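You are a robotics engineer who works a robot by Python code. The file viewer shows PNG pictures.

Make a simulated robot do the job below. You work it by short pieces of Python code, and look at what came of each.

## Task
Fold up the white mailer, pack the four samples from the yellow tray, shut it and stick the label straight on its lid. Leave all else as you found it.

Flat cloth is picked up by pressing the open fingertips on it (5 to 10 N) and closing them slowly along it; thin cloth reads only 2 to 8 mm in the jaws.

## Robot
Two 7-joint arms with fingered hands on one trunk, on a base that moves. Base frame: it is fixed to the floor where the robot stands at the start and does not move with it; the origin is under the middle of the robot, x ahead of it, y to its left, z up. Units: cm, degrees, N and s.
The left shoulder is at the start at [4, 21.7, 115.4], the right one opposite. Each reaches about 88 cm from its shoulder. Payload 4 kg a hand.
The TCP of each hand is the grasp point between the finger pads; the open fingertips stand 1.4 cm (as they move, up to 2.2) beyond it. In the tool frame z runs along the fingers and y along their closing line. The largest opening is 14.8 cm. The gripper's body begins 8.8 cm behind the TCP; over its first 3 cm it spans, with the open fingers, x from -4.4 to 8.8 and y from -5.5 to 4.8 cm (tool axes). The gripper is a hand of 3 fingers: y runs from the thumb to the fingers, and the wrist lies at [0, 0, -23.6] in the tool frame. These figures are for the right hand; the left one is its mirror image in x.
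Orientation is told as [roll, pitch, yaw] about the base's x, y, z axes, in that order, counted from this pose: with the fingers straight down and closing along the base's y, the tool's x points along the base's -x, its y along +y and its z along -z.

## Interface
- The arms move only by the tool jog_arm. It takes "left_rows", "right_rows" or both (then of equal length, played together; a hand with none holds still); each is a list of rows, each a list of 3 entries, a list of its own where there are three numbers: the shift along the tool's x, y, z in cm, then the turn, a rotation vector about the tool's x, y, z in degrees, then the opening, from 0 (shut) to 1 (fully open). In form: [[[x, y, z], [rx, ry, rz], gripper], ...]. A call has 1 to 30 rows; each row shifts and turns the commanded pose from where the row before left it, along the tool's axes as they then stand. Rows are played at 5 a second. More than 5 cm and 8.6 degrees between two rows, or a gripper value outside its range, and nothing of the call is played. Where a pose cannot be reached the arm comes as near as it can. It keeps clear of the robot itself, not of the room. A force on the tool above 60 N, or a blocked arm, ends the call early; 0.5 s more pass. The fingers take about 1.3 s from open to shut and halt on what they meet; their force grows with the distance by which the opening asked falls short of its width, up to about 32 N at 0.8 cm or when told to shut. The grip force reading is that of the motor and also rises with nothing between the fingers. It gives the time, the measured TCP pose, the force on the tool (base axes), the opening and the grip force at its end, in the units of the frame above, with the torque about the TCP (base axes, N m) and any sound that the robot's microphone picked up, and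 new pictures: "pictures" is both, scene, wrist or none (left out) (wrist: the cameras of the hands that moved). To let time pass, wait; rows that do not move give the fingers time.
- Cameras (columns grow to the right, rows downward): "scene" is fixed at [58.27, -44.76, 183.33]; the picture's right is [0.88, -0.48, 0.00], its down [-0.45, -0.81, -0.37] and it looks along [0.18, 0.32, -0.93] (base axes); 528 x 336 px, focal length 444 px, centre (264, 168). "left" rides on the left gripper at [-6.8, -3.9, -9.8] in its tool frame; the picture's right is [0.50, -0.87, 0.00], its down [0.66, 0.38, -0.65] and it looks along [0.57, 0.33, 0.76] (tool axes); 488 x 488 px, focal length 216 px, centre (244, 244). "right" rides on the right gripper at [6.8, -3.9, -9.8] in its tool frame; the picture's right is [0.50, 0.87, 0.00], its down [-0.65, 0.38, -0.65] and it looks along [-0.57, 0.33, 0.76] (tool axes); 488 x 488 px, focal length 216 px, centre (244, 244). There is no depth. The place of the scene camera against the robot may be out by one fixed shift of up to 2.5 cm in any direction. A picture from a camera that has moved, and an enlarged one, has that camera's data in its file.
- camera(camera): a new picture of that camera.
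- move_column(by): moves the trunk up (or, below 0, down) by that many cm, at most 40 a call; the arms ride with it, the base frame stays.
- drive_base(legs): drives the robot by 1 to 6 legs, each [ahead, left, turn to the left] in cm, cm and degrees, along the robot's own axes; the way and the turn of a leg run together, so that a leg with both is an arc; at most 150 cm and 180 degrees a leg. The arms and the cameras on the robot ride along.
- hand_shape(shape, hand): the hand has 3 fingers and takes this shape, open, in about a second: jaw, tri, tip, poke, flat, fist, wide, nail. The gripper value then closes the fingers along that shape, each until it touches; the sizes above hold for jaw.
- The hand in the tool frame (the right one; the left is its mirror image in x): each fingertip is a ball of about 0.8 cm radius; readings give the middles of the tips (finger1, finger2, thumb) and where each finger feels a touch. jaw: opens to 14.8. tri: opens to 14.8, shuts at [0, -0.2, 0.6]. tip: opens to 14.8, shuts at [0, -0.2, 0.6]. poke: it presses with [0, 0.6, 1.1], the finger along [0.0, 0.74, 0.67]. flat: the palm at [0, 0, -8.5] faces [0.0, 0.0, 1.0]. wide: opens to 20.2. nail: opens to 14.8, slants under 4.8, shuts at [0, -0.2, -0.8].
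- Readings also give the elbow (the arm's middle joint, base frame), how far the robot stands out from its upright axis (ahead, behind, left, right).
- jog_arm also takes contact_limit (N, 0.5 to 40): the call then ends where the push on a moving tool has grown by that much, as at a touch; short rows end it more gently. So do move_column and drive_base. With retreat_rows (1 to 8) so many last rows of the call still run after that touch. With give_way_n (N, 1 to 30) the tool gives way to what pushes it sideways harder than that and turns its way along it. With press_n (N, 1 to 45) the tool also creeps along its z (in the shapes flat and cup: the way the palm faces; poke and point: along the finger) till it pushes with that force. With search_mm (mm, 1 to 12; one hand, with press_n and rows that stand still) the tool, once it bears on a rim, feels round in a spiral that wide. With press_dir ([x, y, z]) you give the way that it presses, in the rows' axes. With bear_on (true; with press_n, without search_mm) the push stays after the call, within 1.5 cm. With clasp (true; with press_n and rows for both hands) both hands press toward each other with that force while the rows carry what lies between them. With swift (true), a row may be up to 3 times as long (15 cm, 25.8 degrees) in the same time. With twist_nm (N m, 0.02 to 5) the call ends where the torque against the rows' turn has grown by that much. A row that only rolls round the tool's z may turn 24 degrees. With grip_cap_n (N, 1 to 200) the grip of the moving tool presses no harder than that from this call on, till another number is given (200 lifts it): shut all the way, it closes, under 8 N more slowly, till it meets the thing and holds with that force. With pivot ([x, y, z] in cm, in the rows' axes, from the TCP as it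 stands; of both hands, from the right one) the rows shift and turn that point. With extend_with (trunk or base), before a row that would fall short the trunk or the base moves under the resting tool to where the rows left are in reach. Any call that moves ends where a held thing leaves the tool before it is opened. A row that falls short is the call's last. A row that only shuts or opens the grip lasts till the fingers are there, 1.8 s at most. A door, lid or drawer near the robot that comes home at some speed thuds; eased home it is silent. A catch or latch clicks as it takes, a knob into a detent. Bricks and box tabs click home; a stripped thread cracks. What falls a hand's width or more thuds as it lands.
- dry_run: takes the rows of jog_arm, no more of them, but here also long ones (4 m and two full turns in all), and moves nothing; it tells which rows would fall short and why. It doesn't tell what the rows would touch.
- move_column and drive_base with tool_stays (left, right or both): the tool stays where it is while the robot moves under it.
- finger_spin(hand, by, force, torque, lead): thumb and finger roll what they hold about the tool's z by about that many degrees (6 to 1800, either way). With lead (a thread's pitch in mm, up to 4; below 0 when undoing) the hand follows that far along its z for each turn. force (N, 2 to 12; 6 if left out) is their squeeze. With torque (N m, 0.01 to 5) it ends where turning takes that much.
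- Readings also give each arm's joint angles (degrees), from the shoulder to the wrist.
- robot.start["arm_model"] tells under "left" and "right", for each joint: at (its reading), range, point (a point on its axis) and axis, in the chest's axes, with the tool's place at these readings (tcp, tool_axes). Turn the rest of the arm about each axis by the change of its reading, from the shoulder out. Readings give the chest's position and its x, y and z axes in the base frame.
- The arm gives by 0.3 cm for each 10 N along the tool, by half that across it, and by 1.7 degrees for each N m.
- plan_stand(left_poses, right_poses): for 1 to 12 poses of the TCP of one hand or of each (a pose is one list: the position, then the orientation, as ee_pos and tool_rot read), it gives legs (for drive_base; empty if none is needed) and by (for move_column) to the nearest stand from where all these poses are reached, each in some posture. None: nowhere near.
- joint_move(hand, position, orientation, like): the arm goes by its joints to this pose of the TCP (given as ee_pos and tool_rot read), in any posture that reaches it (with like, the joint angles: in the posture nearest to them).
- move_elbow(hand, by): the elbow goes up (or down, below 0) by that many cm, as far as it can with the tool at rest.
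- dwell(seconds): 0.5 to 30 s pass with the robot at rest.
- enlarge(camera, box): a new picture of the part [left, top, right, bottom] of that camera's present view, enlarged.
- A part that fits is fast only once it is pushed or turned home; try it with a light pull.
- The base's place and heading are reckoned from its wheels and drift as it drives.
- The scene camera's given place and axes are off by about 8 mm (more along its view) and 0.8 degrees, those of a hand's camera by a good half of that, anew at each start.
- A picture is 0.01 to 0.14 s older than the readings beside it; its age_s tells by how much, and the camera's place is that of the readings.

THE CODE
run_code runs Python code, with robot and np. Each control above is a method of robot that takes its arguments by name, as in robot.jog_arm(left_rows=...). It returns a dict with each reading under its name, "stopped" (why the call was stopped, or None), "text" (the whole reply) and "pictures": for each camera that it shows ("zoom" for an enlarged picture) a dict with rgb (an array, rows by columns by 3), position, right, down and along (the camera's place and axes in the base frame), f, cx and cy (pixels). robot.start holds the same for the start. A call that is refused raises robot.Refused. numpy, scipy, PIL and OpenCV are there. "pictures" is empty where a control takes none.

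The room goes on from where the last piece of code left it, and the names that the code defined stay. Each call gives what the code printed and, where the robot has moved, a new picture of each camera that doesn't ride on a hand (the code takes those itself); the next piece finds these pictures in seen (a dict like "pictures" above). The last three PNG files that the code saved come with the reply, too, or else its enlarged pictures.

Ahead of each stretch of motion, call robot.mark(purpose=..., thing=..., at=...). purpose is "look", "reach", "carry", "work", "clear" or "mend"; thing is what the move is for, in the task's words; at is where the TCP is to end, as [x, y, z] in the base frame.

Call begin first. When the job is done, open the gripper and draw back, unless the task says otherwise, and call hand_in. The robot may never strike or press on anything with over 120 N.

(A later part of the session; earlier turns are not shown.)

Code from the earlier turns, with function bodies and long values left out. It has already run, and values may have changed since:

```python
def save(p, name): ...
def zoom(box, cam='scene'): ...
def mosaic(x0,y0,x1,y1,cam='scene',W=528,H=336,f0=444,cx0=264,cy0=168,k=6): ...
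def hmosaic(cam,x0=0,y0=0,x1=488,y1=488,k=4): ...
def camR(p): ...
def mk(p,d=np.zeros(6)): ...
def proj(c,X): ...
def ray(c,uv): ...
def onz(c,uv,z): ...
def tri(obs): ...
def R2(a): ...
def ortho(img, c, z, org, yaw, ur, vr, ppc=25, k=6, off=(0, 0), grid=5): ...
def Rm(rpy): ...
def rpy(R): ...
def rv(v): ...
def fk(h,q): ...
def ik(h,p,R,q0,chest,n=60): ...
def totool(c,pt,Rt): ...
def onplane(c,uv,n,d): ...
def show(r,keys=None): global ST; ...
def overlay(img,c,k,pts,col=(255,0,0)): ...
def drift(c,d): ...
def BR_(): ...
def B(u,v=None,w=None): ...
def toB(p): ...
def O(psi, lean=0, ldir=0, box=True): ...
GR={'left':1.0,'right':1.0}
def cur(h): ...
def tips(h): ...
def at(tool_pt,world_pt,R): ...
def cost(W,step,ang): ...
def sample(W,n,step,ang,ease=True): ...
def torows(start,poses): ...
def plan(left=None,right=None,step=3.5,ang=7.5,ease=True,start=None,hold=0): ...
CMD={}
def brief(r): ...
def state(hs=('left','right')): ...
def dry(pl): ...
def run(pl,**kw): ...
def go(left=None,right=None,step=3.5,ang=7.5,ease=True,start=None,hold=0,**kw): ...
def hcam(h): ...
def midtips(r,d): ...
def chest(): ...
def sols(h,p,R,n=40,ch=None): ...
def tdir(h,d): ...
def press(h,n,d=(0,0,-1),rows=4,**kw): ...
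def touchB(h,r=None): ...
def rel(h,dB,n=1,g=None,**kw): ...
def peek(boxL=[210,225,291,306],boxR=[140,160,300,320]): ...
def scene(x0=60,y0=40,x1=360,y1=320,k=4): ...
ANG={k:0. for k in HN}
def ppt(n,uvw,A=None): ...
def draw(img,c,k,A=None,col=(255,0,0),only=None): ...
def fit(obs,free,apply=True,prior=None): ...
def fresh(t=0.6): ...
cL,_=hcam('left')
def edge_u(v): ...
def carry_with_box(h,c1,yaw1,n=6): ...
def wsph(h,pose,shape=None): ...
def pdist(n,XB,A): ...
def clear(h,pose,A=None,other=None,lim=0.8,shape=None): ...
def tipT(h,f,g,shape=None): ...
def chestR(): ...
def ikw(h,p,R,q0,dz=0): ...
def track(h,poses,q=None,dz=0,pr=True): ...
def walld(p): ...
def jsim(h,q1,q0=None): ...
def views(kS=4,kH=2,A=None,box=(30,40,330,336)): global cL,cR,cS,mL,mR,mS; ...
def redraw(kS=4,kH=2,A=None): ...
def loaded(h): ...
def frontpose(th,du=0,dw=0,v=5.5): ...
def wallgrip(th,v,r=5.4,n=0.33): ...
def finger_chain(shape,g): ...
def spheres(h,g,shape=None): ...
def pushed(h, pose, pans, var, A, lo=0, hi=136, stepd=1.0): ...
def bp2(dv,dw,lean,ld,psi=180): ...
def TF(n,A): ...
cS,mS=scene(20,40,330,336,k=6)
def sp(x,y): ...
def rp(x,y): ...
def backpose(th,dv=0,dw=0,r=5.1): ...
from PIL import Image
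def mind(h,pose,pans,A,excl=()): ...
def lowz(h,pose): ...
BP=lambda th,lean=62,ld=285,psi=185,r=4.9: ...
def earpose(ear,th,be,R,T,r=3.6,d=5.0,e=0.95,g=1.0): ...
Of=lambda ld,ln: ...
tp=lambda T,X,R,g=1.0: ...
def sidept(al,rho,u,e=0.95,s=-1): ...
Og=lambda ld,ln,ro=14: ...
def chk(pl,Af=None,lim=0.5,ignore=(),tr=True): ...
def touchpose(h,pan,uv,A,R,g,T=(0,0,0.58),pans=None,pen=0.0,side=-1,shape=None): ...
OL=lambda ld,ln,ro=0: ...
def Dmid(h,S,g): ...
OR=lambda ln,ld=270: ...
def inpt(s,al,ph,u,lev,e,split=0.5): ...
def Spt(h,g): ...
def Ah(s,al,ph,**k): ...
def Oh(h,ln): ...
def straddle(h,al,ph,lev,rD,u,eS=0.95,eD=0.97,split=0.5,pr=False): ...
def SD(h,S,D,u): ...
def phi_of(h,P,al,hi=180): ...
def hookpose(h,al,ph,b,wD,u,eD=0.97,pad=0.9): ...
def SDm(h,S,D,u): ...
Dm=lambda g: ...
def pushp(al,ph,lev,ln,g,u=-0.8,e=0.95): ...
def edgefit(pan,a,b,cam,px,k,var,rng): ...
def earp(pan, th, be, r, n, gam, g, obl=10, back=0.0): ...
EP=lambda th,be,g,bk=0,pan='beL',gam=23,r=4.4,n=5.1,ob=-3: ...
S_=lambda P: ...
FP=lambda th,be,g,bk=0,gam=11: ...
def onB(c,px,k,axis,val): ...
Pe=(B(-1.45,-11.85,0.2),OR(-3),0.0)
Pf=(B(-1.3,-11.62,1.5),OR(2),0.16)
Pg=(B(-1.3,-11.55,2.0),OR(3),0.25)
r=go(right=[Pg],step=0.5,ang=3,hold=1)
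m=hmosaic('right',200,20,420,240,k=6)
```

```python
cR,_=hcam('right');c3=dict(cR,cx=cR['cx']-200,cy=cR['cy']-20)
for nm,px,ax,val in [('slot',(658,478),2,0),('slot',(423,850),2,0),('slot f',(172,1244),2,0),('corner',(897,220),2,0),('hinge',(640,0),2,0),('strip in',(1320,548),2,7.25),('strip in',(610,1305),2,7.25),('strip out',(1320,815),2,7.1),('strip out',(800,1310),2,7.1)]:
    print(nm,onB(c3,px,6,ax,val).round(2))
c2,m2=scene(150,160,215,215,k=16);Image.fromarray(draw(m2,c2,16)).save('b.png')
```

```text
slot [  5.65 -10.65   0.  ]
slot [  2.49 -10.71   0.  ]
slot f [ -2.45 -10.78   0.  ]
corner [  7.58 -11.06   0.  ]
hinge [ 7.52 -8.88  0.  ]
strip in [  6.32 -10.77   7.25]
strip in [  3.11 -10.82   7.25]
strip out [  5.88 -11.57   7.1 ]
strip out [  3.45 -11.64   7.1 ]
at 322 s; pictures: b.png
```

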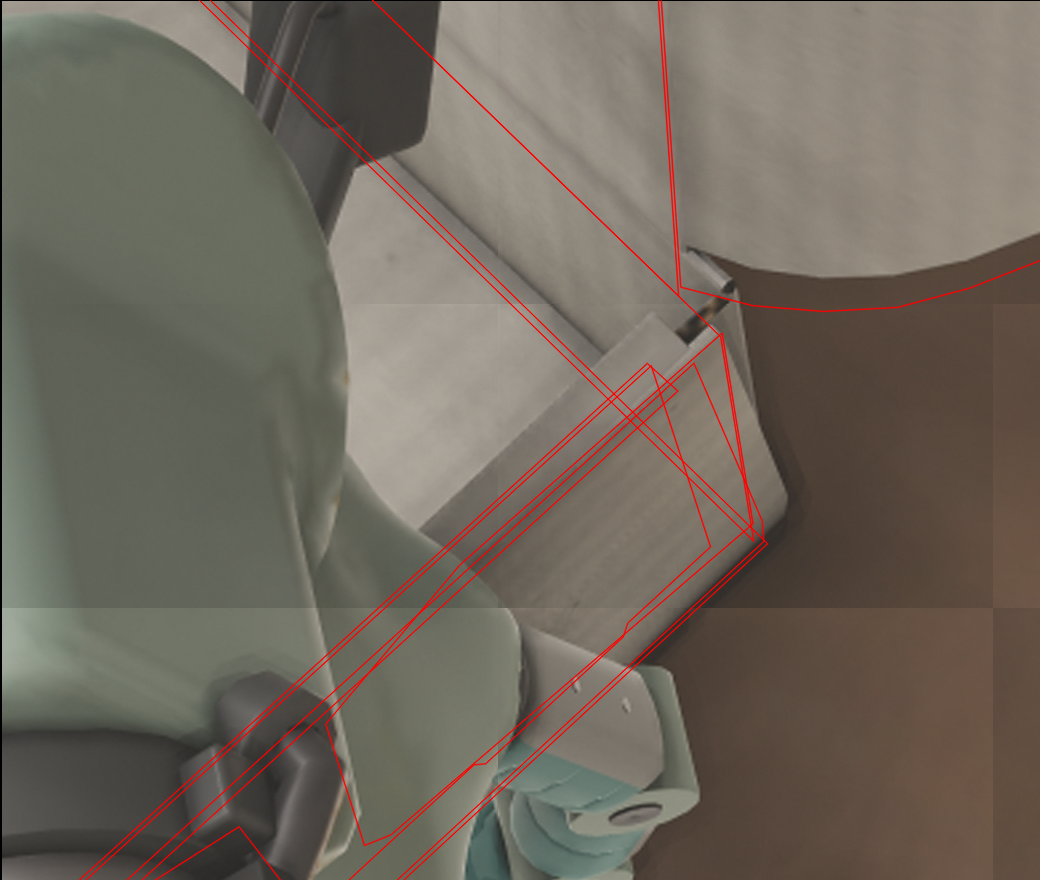

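```python
ANG.update(Ah(-1,90,180));ANG.update(topR=72,inR=108)
g=0.36
Rt=rv([0,0,0.9])@OR(6)
Dt=Dmid('right','th',g)
p0=cur('right')
W=[(p0[0]+[0,0,5.5],p0[1],0.28),(at(Dt,B(-0.8,-11.9,8.7),Rt),Rt,g),(at(Dt,B(-0.8,-11.08,8.55),Rt),Rt,g)]
pl=plan(right=W,step=2,ang=6);chk(pl,lim=0.2,ignore=('base','table'))
robot.mark(purpose='work',thing='top fold of the right wall (press the tabs home)',at=at(Dt,B(-0.8,-11.08,7.9),Rt).round(1).tolist())
r=go(right=W,step=2,ang=6);assert not r['stopped']
r=go(right=[(at(Dt,B(-0.8,-11.08,6.6),Rt),Rt,g)],step=0.3,hold=2,contact_limit=30)
state();views()
```

```text
0 R [ -1.3 -11.6   2.6] f22~outR 0.2o
{'right': array([  82,   37,  -93,  109, -125,   95,  -57])}
rows 7 | every row is in reach
t 323.7 stopped None ['left_touch: [[-0.41, 0.29, 0.64], -, -]', "right joints allow a turn about the tool's z of: [260.0, -120.0]"]
   right err [-0.13 -0.13 -0.13] 0.4
rows 10 | every row is in reach
t 326.4 stopped None ['left_mean force: [1.98, 0.62, 0.01]', 'left_touch: [[-0.44, 0.23, 0.54], -, -]', 'right_mean force: [-2.46, -4.45, 27.87]', 'right_touch: [[2.76, 1.7, 1.51], [-2.92, 1.94, 1.47], -]', "right joints allow a turn about the tool's z of: [260.0, -120.0]", 'heard: click, click']
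   right err [0.09 0.02 1.41] 0.6
left tcpB [-2.81 11.95  5.04] rot [-11.1, -6.5, -102.8] F [ 1.6  0.1 -0.6] gap 0.06 gf 28.3 
   tipsB [[-2.96, 11.02, 4.44], [-2.39, 12.24, 4.44], [-3.35, 12.15, 4.6]] tool [[-0.81, 0.46, 0.62], [0.52, 0.32, 0.5], [-0.04, -0.47, 0.55]] 
   q [79.1, 25.3, -98.4, 103.8, 119.1, -96.0, 86.3] elbow [37.06, 38.25, 119.92]
right tcpB [-0.74 -9.43  8.76] rot [-5.4, -0.2, -162.2] F [-4.8 -2.5 29.6] gap 5.35 gf 0.0 
   tipsB [[2.19, -11.02, 7.98], [-3.82, -11.16, 7.97], [-0.81, -5.86, 8.54]] tool [[2.9, 1.7, 0.62], [-3.11, 1.75, 0.64], [-0.02, -3.54, 0.56]] 
   q [81.7, 36.6, -93.9, 108.3, -125.0, 94.5, -56.8] elbow [44.21, -36.9, 122.24]
at 326 s; pictures: scene, s.png, h.png
```

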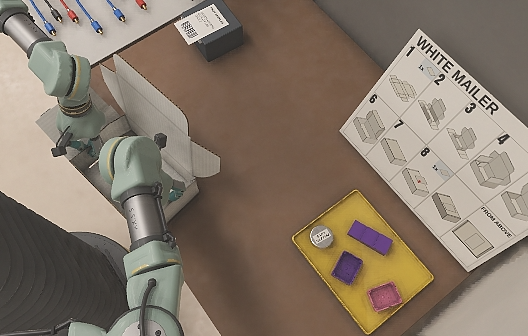

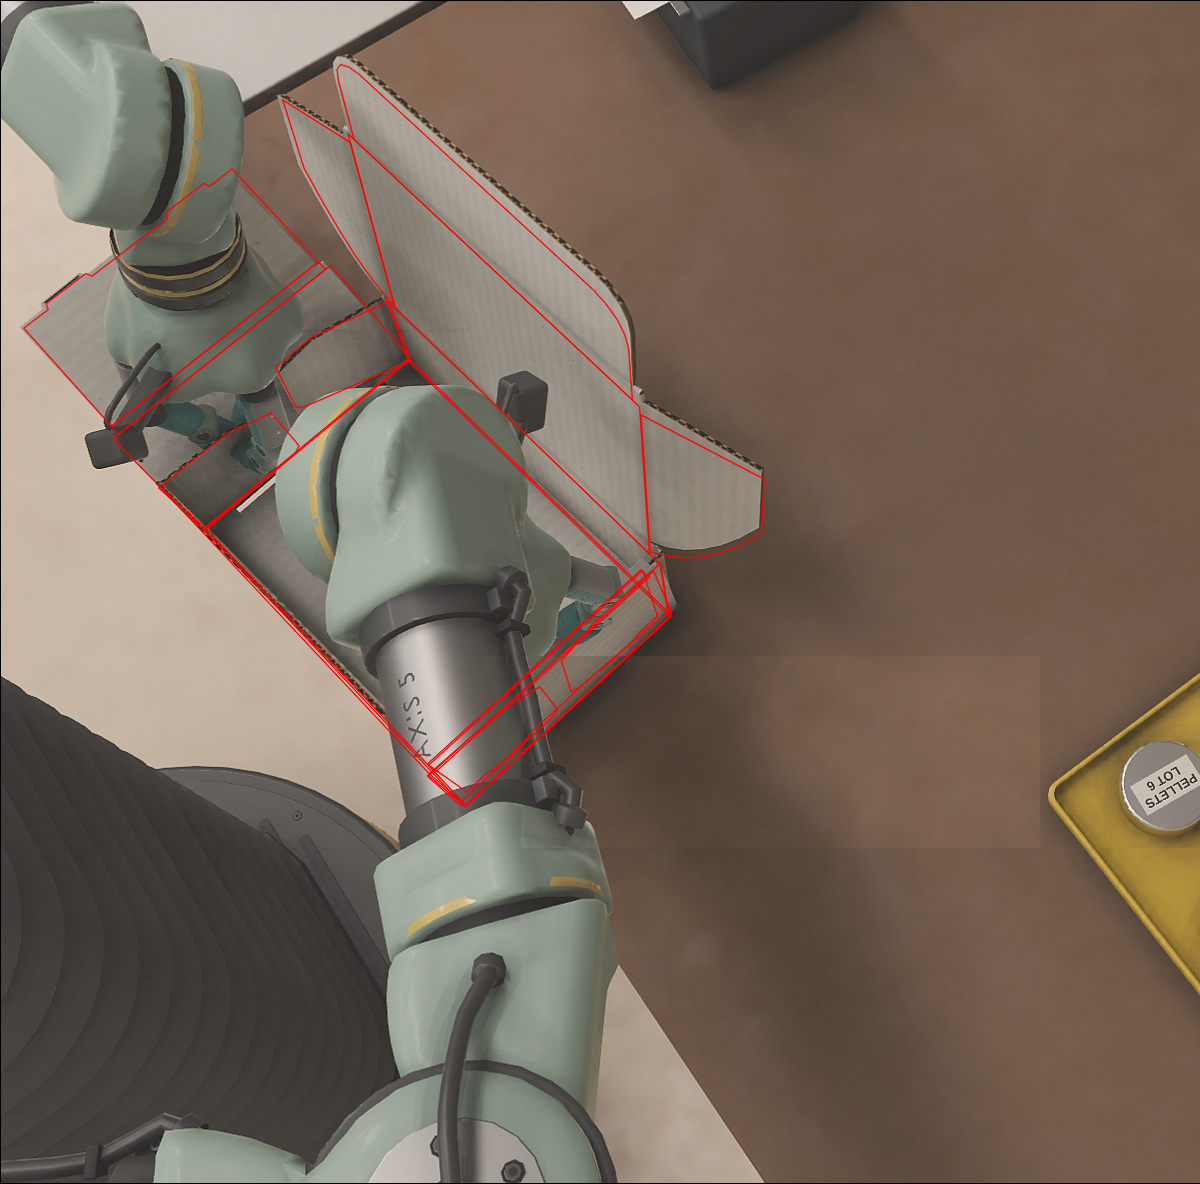

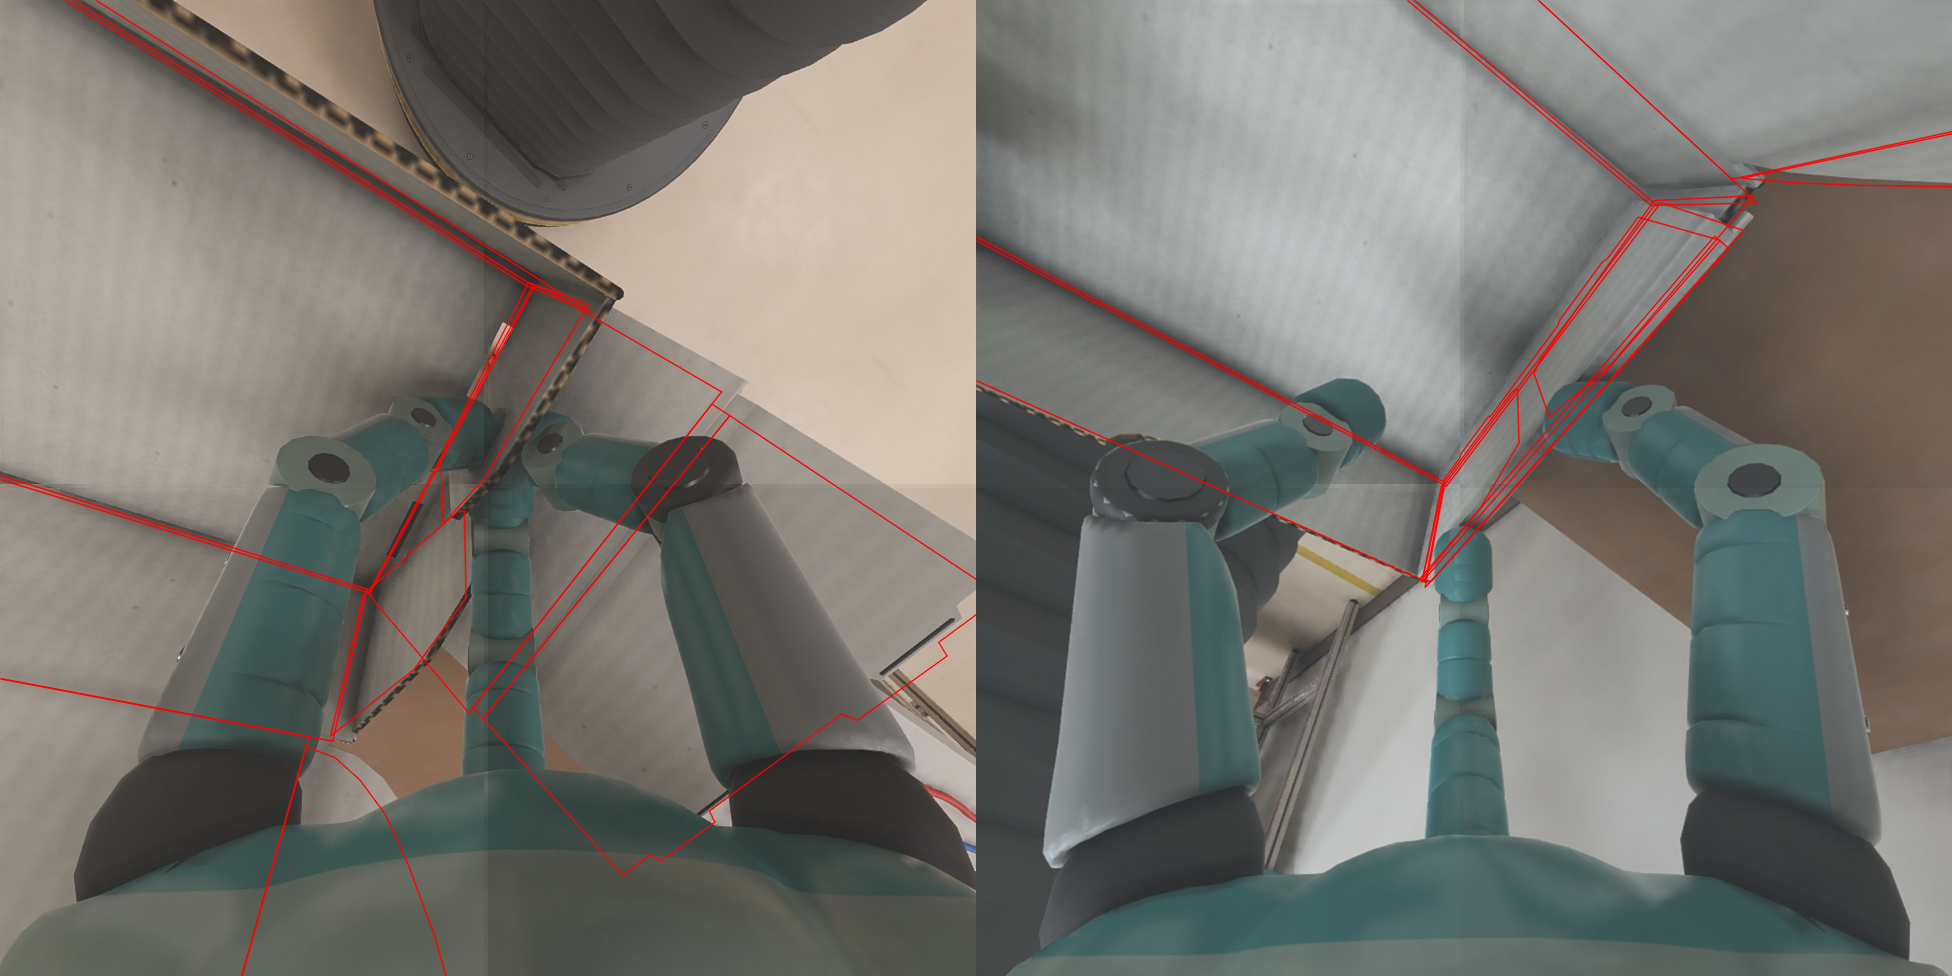

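```python
obs=[('front',(-14.64,11.5),cS,(158,483),4),('lid',(29.57,-10.67),cS,(642,389),4),('wingL',(26.73,16.8),cS,(279,96),4),('back',(14.64,11.5),cS,(385,297),4),('back',(14.64,-11.5),cS,(661,551),4),
('base',(7.65,11.7),cS,(407,359),4),('base',(7.65,-11.7),cS,(675,607),4),('inL',(7.03,26.33),cS,(230,166),4),('inL',(-7.03,26.33),cS,(21,325),4),('base',(5.5,-10.9),cR,(1603-976,252),2)]
fit(obs[:-1],['x','y','yaw','back','lid','outL'])
ANG.update(topR=85,inR=95,feR=90,beR=90)
def pushL(al,ph,lev,ln,g,u=-0.3,e=0.95):
    return tp(Spt('left',g),inpt(1,al,ph,u,lev,e),OL(90,ln),g)
q=None
for al,ph,lev,ln,g,e in [(44,0,8.3,58,.45,2.2),(44,0,6.3,68,.5,2.0),(55,0,6.0,70,.5,1.0),(70,0,6.0,68,.5,1.0),(85,0,6.0,66,.5,.95),(91,15,6.0,64,.52,.95),(91,40,5.9,62,.56,.95),(90,65,5.5,56,.6,.95),(88,90,5.0,46,.55,.9)]:
    P=pushL(al,ph,lev,ln,g,e=e);A=Ah(1,al,ph,feL=max(al,75),beL=max(al,75),front=85)
    print(al,ph,'S',inpt(1,al,ph,0,lev,e).round(1),'D',toB(P[0]+P[1]@Dmid('left','f1',g)).round(1),'|',clear('left',P,A,cur('right'),lim=0.6));q=track('left',[P],q)
```

```text
{'x': np.float64(49.54), 'y': np.float64(1.36), 'yaw': np.float64(17.85), 'back': np.float64(84.02), 'lid': np.float64(-3.6), 'outL': np.float64(44.16)} res cm [0.06 0.23 0.1  0.18 0.19 0.28 0.05 0.14 0.2 ]
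44 0 S [ 0.  24.4  9.1] D [-0.3 27.6  3.9] | 
[ 36  70 -65 106 143 -47 -12] err 0.0 elbow [ 11  56 116] wall 121
44 0 S [ 0.  22.8  7.8] D [-0.3 25.3  1.6] | 
[ 28  64 -60  98 157 -50 -28] err 0.0 elbow [ 11  54 111] wall 119
55 0 S [ 0.  20.1 10.1] D [-0.3 22.4  3.8] | f12~inL 0.0o
[ 30  63 -61 102 154 -46 -25] err 0.0 elbow [ 12  54 111] wall 119
70 0 S [ 0.  17.1 11.9] D [-0.3 19.6  5.7] | f12~inL 0.0o
[ 37  63 -66 108 145 -40 -16] err 0.0 elbow [ 14  54 112] wall 119
85 0 S [ 0.  13.8 12.9] D [-0.3 16.5  6.8] | f12~inL -0.0o
[ 44  61 -72 111 135 -34  -5] err 0.0 elbow [ 16  53 113] wall 118
91 15 S [ 0.  10.9 13.1] D [-0.3 13.9  6.9] | f12~inL -0.0o
[ 51  58 -79 113 125 -30   5] err 0.0 elbow [ 19  53 113] wall 117
91 40 S [ 0.   8.6 12.2] D [-0.3 12.   5.8] | th2~feL -0.4o, f22~beL -0.4o, f22~outL -0.5o, f22~topL 0.4i, f12~inL -0.1o
[ 54  55 -84 113 116 -27  12] err 0.0 elbow [ 21  52 113] wall 115
90 65 S [ 0.   7.3 10.5] D [-0.3 11.7  4. ] | th2~feL -0.8o, f22~beL -0.8o, f22~outL -1.0o, f12~inL -0.1o
[ 61  52 -93 113 103 -26  27] err 0.0 elbow [ 24  51 115] wall 114
88 90 S [0.  7.2 8.5] D [-0.3 12.2  3.3] | th2~feL -0.4o, f22~beL -0.4o, f22~outL -0.6o, f12~inL -0.1o
[ 69  49 -99 115  89 -34  50] err 0.0 elbow [ 26  50 117] wall 113
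at 326 s; pictures: none, as the robot has not moved
```

```python
p0=cur('left');zt=p0[1][:,2]
b=(p0[0]-zt*4.8+BR_()@[-0.2,0.9,0],p0[1],0.27)
c=(B(-1.2,19,13.2),OL(90,22),0.33)
d=tp(Spt('left',.42),(-0.5,25.0,11.6),OL(90,48),.42)
e=tp(Spt('left',.46),(-0.4,23.2,8.9),OL(90,62),.46)
Wapp=[b,c,d,e]
pl=plan(left=Wapp,start={'left':(p0[0],p0[1],0.2)},step=3,ang=7.5);chk(pl,dict(front=84,feL=76),lim=0.5)
Wup=[pushL(52,0,6.0,64,.5,e=1.0),pushL(66,0,6.0,65,.5,e=1.0),pushL(80,0,6.0,65,.5,e=.97),pushL(90,3,6.0,65,.52)]
seqL=[(91,20,6.0,5.0,1.6),(91,42,5.8,4.6,1.4),(90,65,5.4,4.0,1.1),(89,90,4.8,3.6,1.0),(88,112,4.6,3.3,.95),(88,130,4.7,3.0,.95),(88,146,4.9,2.5,.95),(89,160,5.4,1.7,.95)]
q=track('left',Wapp+Wup,pr=False)
for al,ph,lev,rD,eD in seqL:
    P=straddle('left',al,ph,lev,rD,0.0,eS=0.9,eD=eD,pr=True)
    print(al,ph,'|',clear('left',P,Ah(1,al,ph,feL=90,beL=90,front=85),cur('right'),lim=0.5));q=track('left',[P],q)
```

```text
0 L [-2.7 11.9  6.4] f22~feL -0.5i, f22~beL 0.3i
{'left': array([ 36,  69, -67, 104, 149, -46, -19])}
S [ 0.  10.4 13. ] D [ 0.  13.2  4.9] lean 71 g 0.66 91 20 | f12~inL -0.1o
[ 40  55 -70 107 138 -33 -12] err 0.0 elbow [ 18  51 110] wall 116
S [ 0.   8.5 12. ] D [ 0.  13.   4.5] lean 59 g 0.68 91 42 | f22~outL 0.4o, f12~inL -0.1o
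[ 60  55 -91 112 114 -25  15] err 0.0 elbow [ 22  52 115] wall 115
S [ 0.   7.4 10.4] D [ 0.  12.8  3.9] lean 50 g 0.65 90 65 | th2~feL 0.3o, f22~beL 0.3o, f22~outL 0.1o, f12~inL -0.1o
[  71   51 -102  114   97  -26   38] err 0.0 elbow [ 25  51 118] wall 114
S [0.  7.2 8.5] D [ 0.  12.8  3.5] lean 42 g 0.56 89 90 | th2~feL 0.2o, f22~beL 0.2o, f22~outL -0.0o, f12~inL -0.1o
[  76   48 -106  116   87  -34   55] err 0.0 elbow [ 28  49 120] wall 112
S [0.  7.4 6.9] D [ 0.  12.8  3.2] lean 35 g 0.48 88 112 | th2~feL 0.2o, f22~beL 0.2o, f22~outL -0.1o, f12~inL -0.2o
[  79   44 -108  116   85  -42   65] err 0.0 elbow [ 30  48 121] wall 111
S [0.  7.6 5.5] D [ 0.  12.8  2.9] lean 27 g 0.41 88 130 | th2~feL 0.2o, f22~beL 0.2o, f22~outL -0.1o, f12~inL -0.2o
[  83   40 -111  115   86  -50   73] err 0.0 elbow [ 32  46 122] wall 108
S [0.  8.1 4.3] D [ 0.  12.7  2.4] lean 23 g 0.34 88 146 | th2~feL 0.2o, f22~beL 0.2o, f22~outL -0.1o, f12~inL -0.2o
[  84   37 -112  114   88  -54   77] err 0.0 elbow [ 33  45 122] wall 107
S [0.  8.7 3. ] D [ 0.  12.7  1.6] lean 20 g 0.28 89 160 | th2~feL 0.1o, f22~beL 0.1o, f22~outL -0.1o, f12~inL -0.2o
[  84   35 -114  113   88  -56   79] err 0.0 elbow [ 34  44 123] wall 106
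at 326 s; pictures: none, as the robot has not moved
```

```python
robot.mark(purpose='reach',thing='left side wall of the mailer',at=e[0].round(1).tolist())
r=robot.jog_arm(left_rows=[[[0,0,0],[0,0,0],0.19]]);GR['left']=0.19;brief(r)
r=go(left=Wapp,step=3,ang=7.5);assert not r['stopped']
state(('left',))
robot.mark(purpose='work',thing='left side wall of the mailer (fold it up)',at=Wup[-1][0].round(1).tolist())
r=go(left=Wup,step=1.4,ang=5,hold=2)
state();ANG.update(Ah(1,89,4,feL=89,beL=89,front=84));views()
```

```text
t 328.6 stopped None ['left_mean force: [0.22, 0.5, 0.45]', 'right_mean force: [-4.73, -3.67, 28.92]', 'right_touch: [[2.8, 1.81, 1.57], [-2.79, 1.92, 1.5], -]', "left joints allow a turn about the tool's z of: [290.0, -120.0]"]
rows 12 | every row is in reach
t 331.7 stopped None ['left_touch: [[-3.73, 2.11, 1.21], -, -]', 'right_touch: [[2.71, 1.94, 1.51], [-2.82, 1.97, 1.5], -]', "left joints allow a turn about the tool's z of: [230.0, -200.0]"]
   left err [0.13 0.58 0.3 ] 1.1
left tcpB [-0.27 26.24  5.81] rot [44.7, -50.2, -123.6] F [-1.1 10.6  8.9] gap 6.93 gf 0.1 
   tipsB [[-0.31, 23.81, 9.52], [3.28, 26.71, 3.7], [-3.91, 26.61, 3.61]] tool [[-3.84, 2.17, 0.48], [3.59, 2.02, 0.58], [0.02, -4.23, 0.63]] 
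   q [33.9, 68.8, -64.3, 103.6, 149.8, -46.5, -20.2] elbow [11.12, 55.2, 114.51]
rows 13 | every row is in reach
t 335.0 stopped None ['left_mean force: [-1.53, 5.19, 9.09]', 'left_touch: [-, [4.11, 2.0, 1.46], [0.42, -4.91, 1.36]]', 'right_mean force: [-4.67, -5.92, 27.94]', 'right_touch: [[2.8, 2.01, 1.58], [-2.76, 1.97, 1.54], -]', "left joints allow a turn about the tool's z of: [200.0, -200.0]"]
   left err [-0.18 -0.39 -0.27] 1.3
left tcpB [-0.48 14.43  8.91] rot [45.2, -51.5, -125.1] F [ 0.9  5.8 10.4] gap 7.53 gf 0.0 
   tipsB [[-0.47, 11.85, 12.81], [3.48, 14.81, 6.77], [-4.38, 14.87, 6.71]] tool [[-4.01, 2.32, 0.61], [3.79, 2.4, 0.55], [-0.05, -4.46, 0.62]] 
   q [47.6, 58.4, -75.2, 112.1, 126.9, -33.3, 3.5] elbow [18.12, 52.6, 112.76]
right tcpB [-1.29 -9.59  8.7 ] rot [-5.2, -0.1, -162.5] F [-6.8 -3.9 28.5] gap 5.31 gf 0.0 
   tipsB [[1.75, -11.24, 7.94], [-4.31, -11.25, 7.96], [-1.29, -6.01, 8.47]] tool [[3.05, 1.69, 0.61], [-3.01, 1.74, 0.59], [-0.02, -3.54, 0.56]] 
   q [81.7, 36.6, -94.0, 108.1, -125.0, 94.6, -56.8] elbow [44.21, -36.9, 122.24]
at 335 s; pictures: scene, s.png, h.png
```

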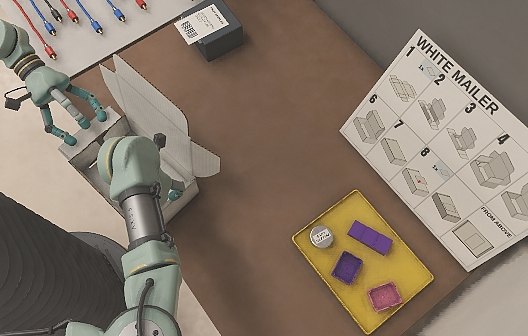

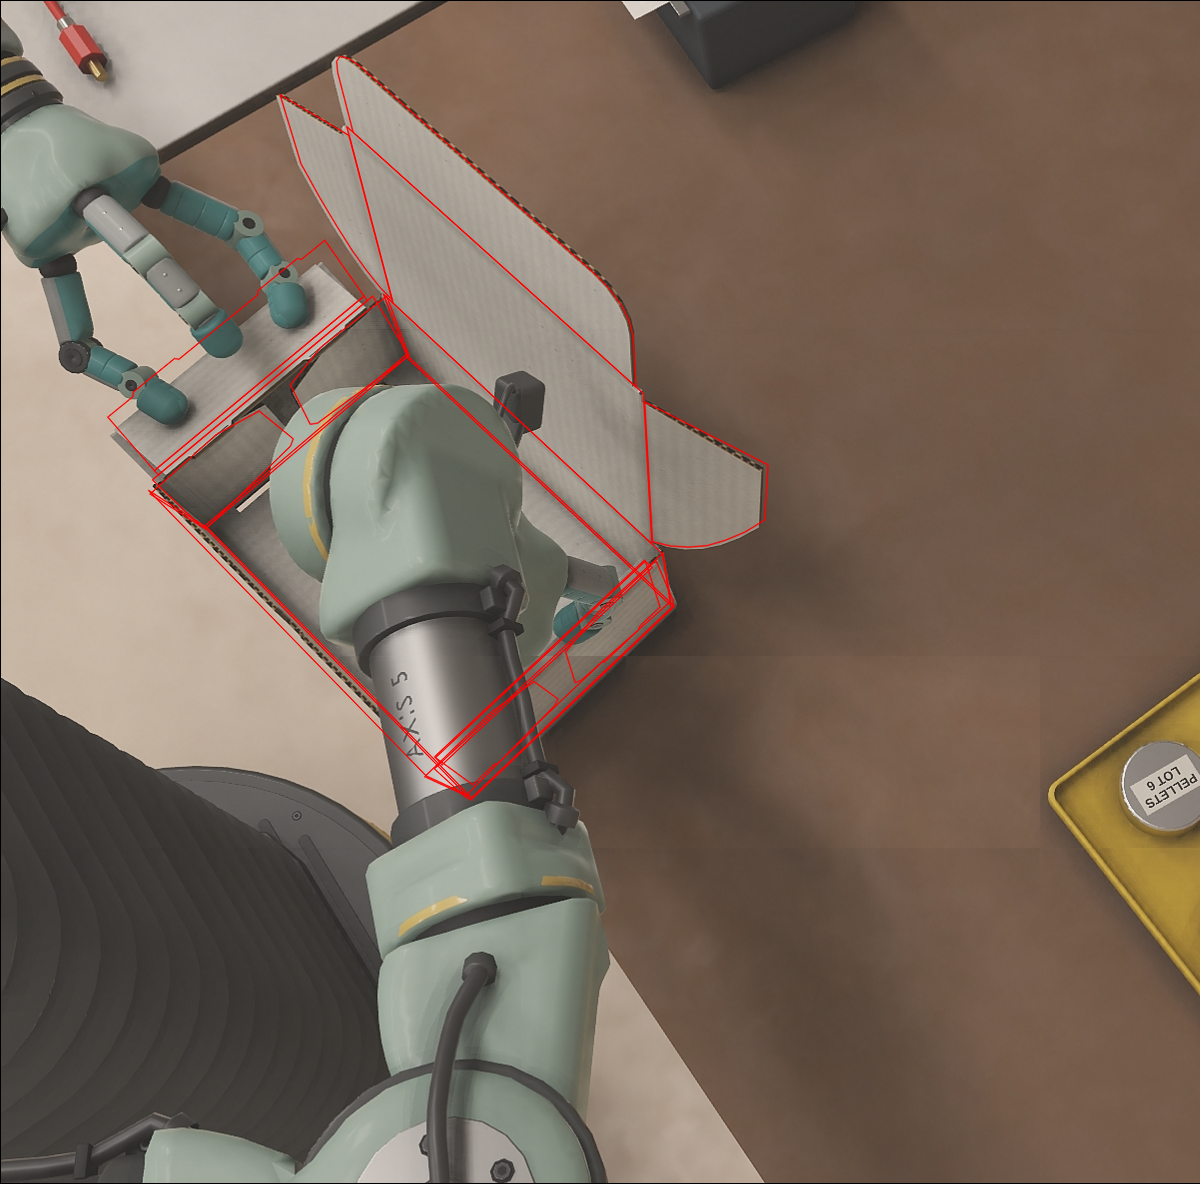

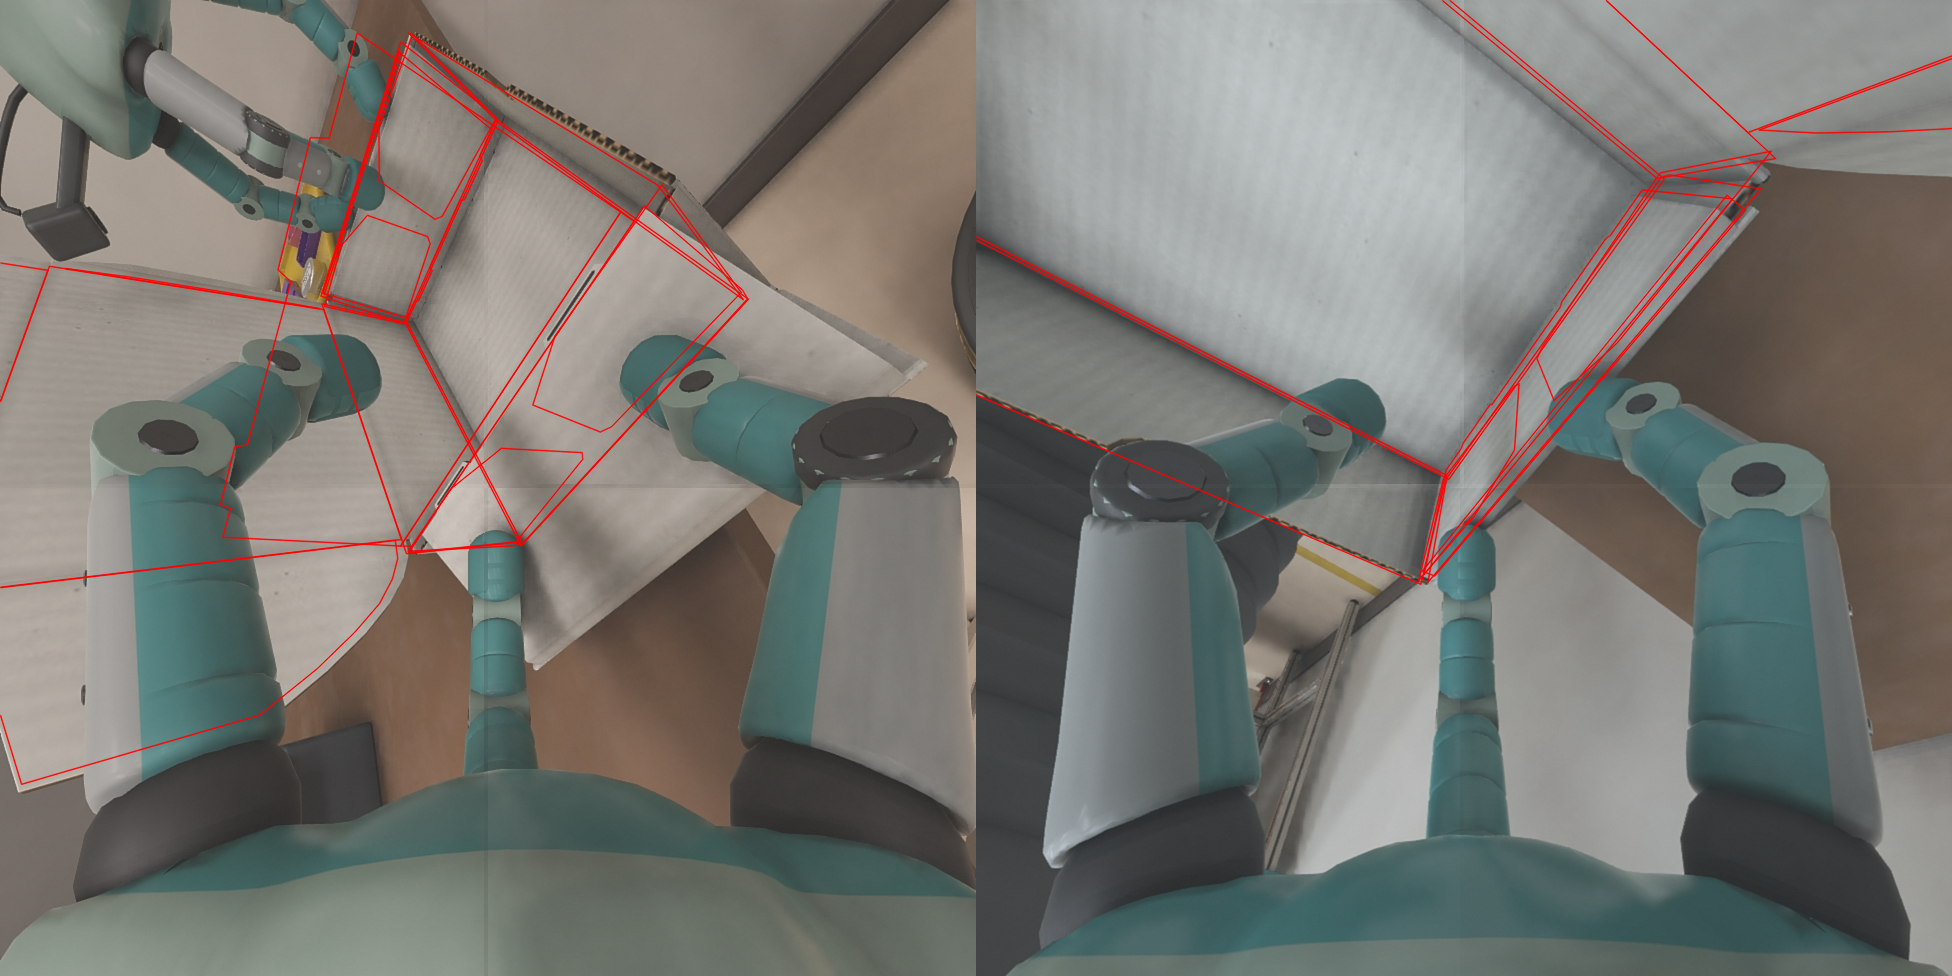

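```python
ANG.update(outL=28,topL=58,inL=58)
obs=[('outL',(-7.75,18.87),cL,(925,362),2),('outL',(7.75,18.87),cL,(537,667),2),('inL',(-7.03,26.33),cL,(645,209),2),('inL',(-5.15,26.5),cL,(594,272),2),('inL',(-2.85,26.5),cL,(549,340),2),
('outL',(-7.75,18.87),cS,(110,435),4),('outL',(7.75,18.87),cS,(321,263),4),('inL',(7.03,26.33),cS,(367,300),4),('inL',(-7.03,26.33),cS,(160,471),4),('front',(-14.64,11.5),cS,(154,485),4),('front',(-14.64,11.5),cL,(674,177),2)]
fit(obs,['outL','topL','inL','front'],prior={'topL':(58,10)})
for uv,n in (((0,18.87),'outL'),((0,26.33),'inL'),((4,26.63),'inL')):print(ppt(n,uv).round(2))
redraw()
m=hmosaic('left',180,60,400,300,k=5);Image.fromarray(m).save('a.png')
```

```text
{'outL': np.float64(26.28), 'topL': np.float64(92.19), 'inL': np.float64(31.34), 'front': np.float64(83.23)} res cm [1.43 0.38 1.02 0.89 0.79 0.16 0.14 0.38 0.15 0.56 0.46]
[ 0.   18.08  3.16]
[ 0.   11.86  6.96]
[ 4.   11.6   7.11]
at 335 s; pictures: s.png, h.png, a.png
```

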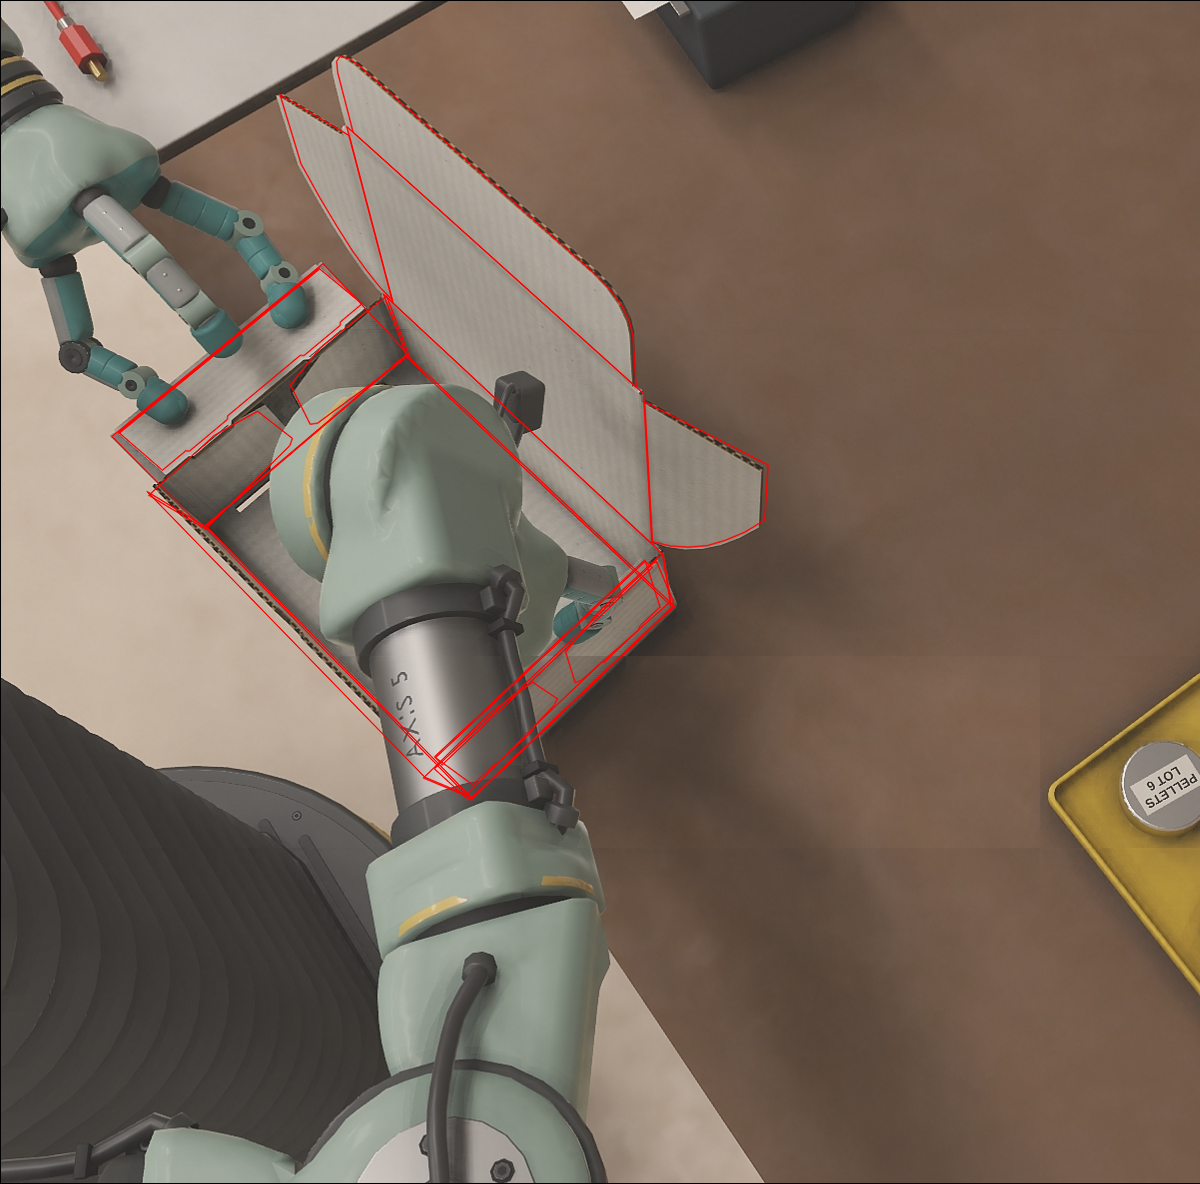

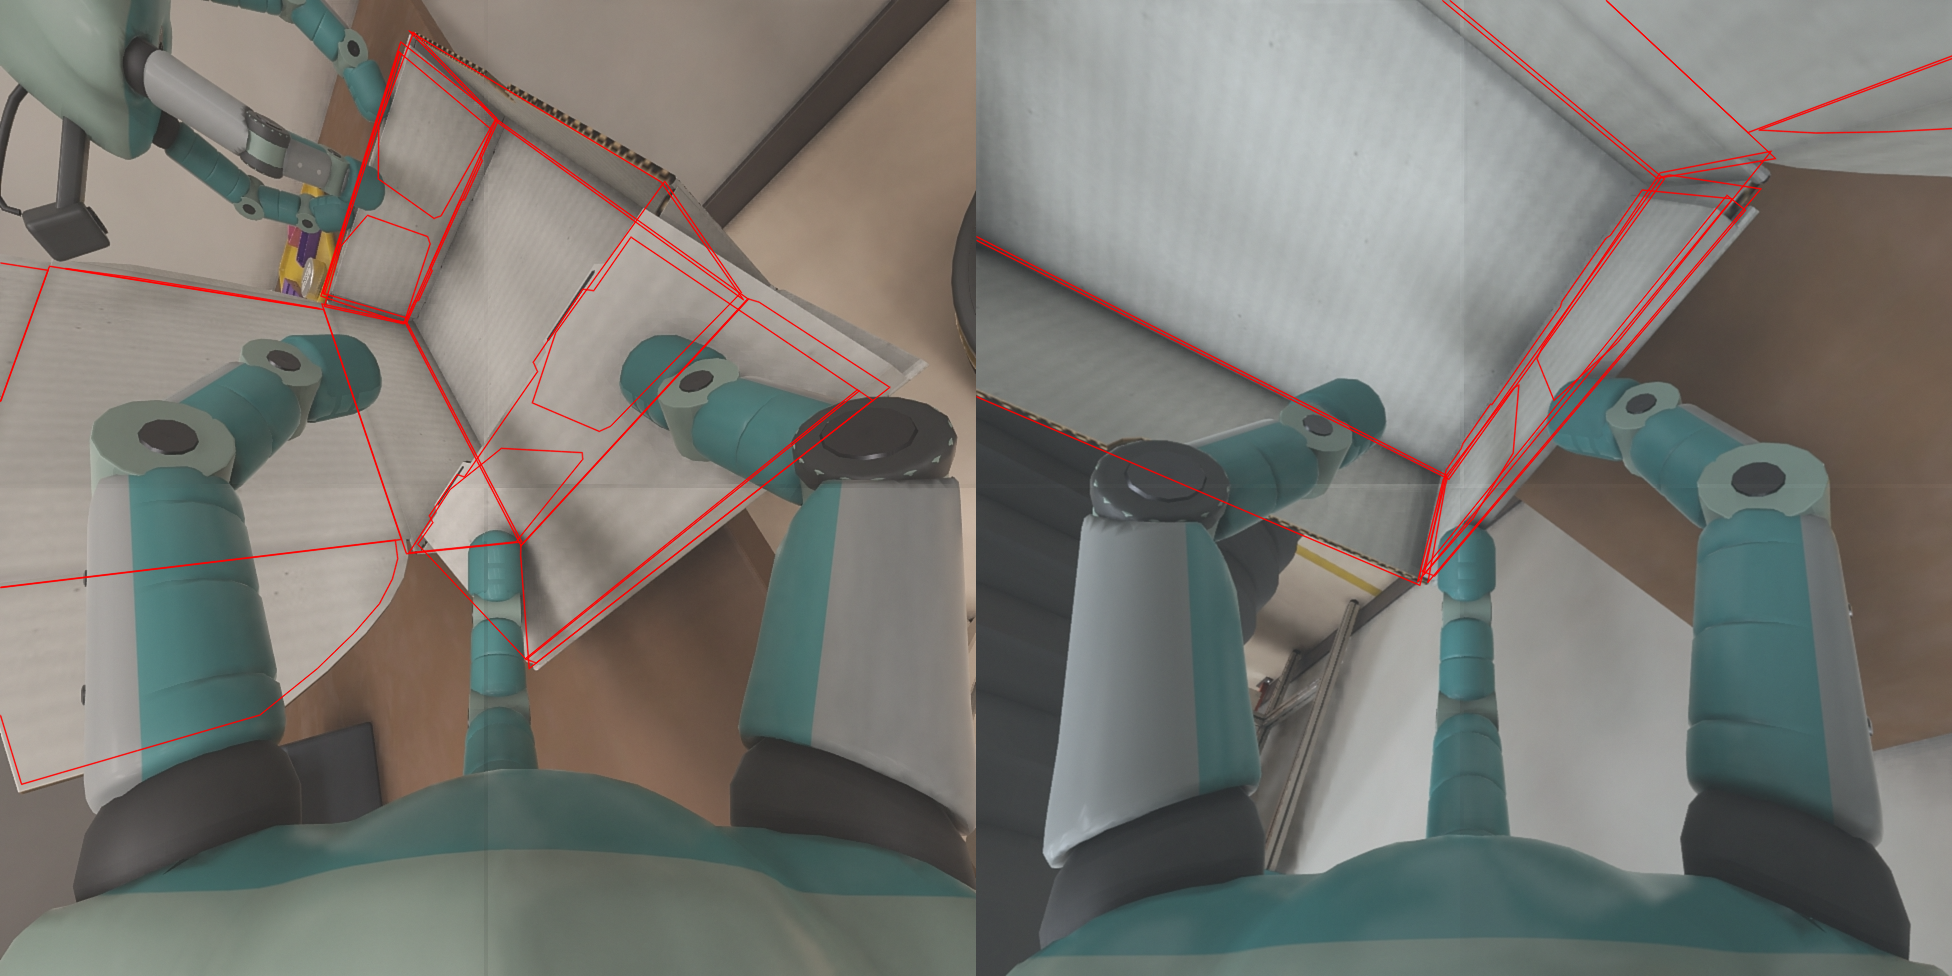

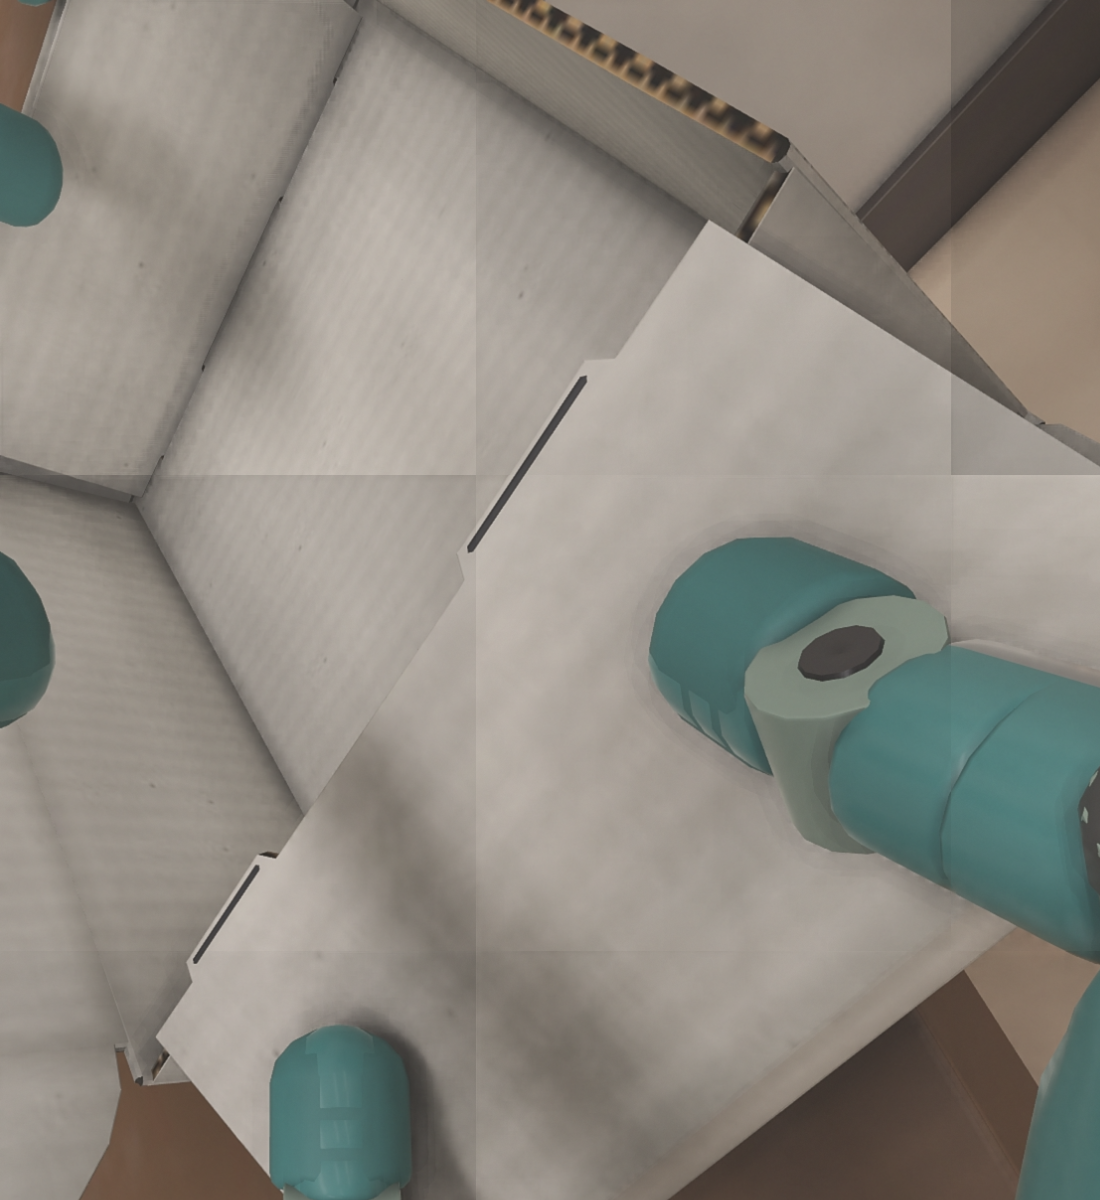

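```python
PA=pushL(33,85,5.7,57,.33);PB=pushL(40,62,5.8,58,.46)
for P,(al,ph) in((PA,(33,85)),(PB,(40,62))):print(toB(P[0]).round(1),clear('left',P,Ah(1,al,ph),cur('right'),lim=0.6))
robot.mark(purpose='mend',thing='left side wall of the mailer (it buckled; take it up again)',at=PB[0].round(1).tolist())
r=go(left=[PA,PB],start={'left':CMD['left']},step=1.2,ang=5,hold=2)
state();ANG.update(Ah(1,42,60));views()
```

```text
[-0.3 18.5  7. ] f22~topL 0.4o, f12~inL -0.1o
[-0.3 19.9  7.2] f12~inL -0.1o
rows 9 | every row is in reach
t 336.3 stopped stopped in row 4 (left hand): the held thing left the tool; the commanded pose is now the measured one ['left_touch: [-, [3.1, 1.21, 1.55], [0.43, -4.31, 1.7]]', 'right_touch: [[4.0, 2.4, 1.71], -, -]', "left joints allow a turn about the tool's z of: [200.0, -200.0]", 'stopped in row 4 (left hand): the held thing left the tool; the commanded pose is now the measured one']
   left err [-0.04 -4.29  0.26] 3.3
left tcpB [-0.34 15.62  7.41] rot [41.1, -50.1, -121.7] F [0.7 3.  4.7] gap 8.6 gf 0.0 
   tipsB [[-0.36, 13.49, 10.08], [2.47, 16.03, 5.58], [-3.88, 15.92, 5.35]] tool [[-2.94, 1.63, 0.58], [2.95, 1.58, 0.49], [-0.02, -4.03, 0.78]] 
   q [48.3, 59.5, -76.8, 112.1, 124.4, -34.0, 5.9] elbow [17.77, 52.96, 113.38]
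right tcpB [-0.98 -9.66  9.03] rot [-4.7, 0.1, -162.5] F [-0.6 -1.7  7.7] gap 5.62 gf 0.1 
   tipsB [[3.21, -11.56, 8.05], [-4.15, -11.44, 8.11], [-0.98, -6.09, 8.77]] tool [[4.2, 1.95, 0.83], [-3.16, 1.87, 0.77], [-0.02, -3.54, 0.56]] 
   q [82.4, 36.5, -94.2, 108.8, -125.4, 95.0, -56.1] elbow [44.17, -36.77, 122.44]
at 336 s; pictures: scene, s.png, h.png
```

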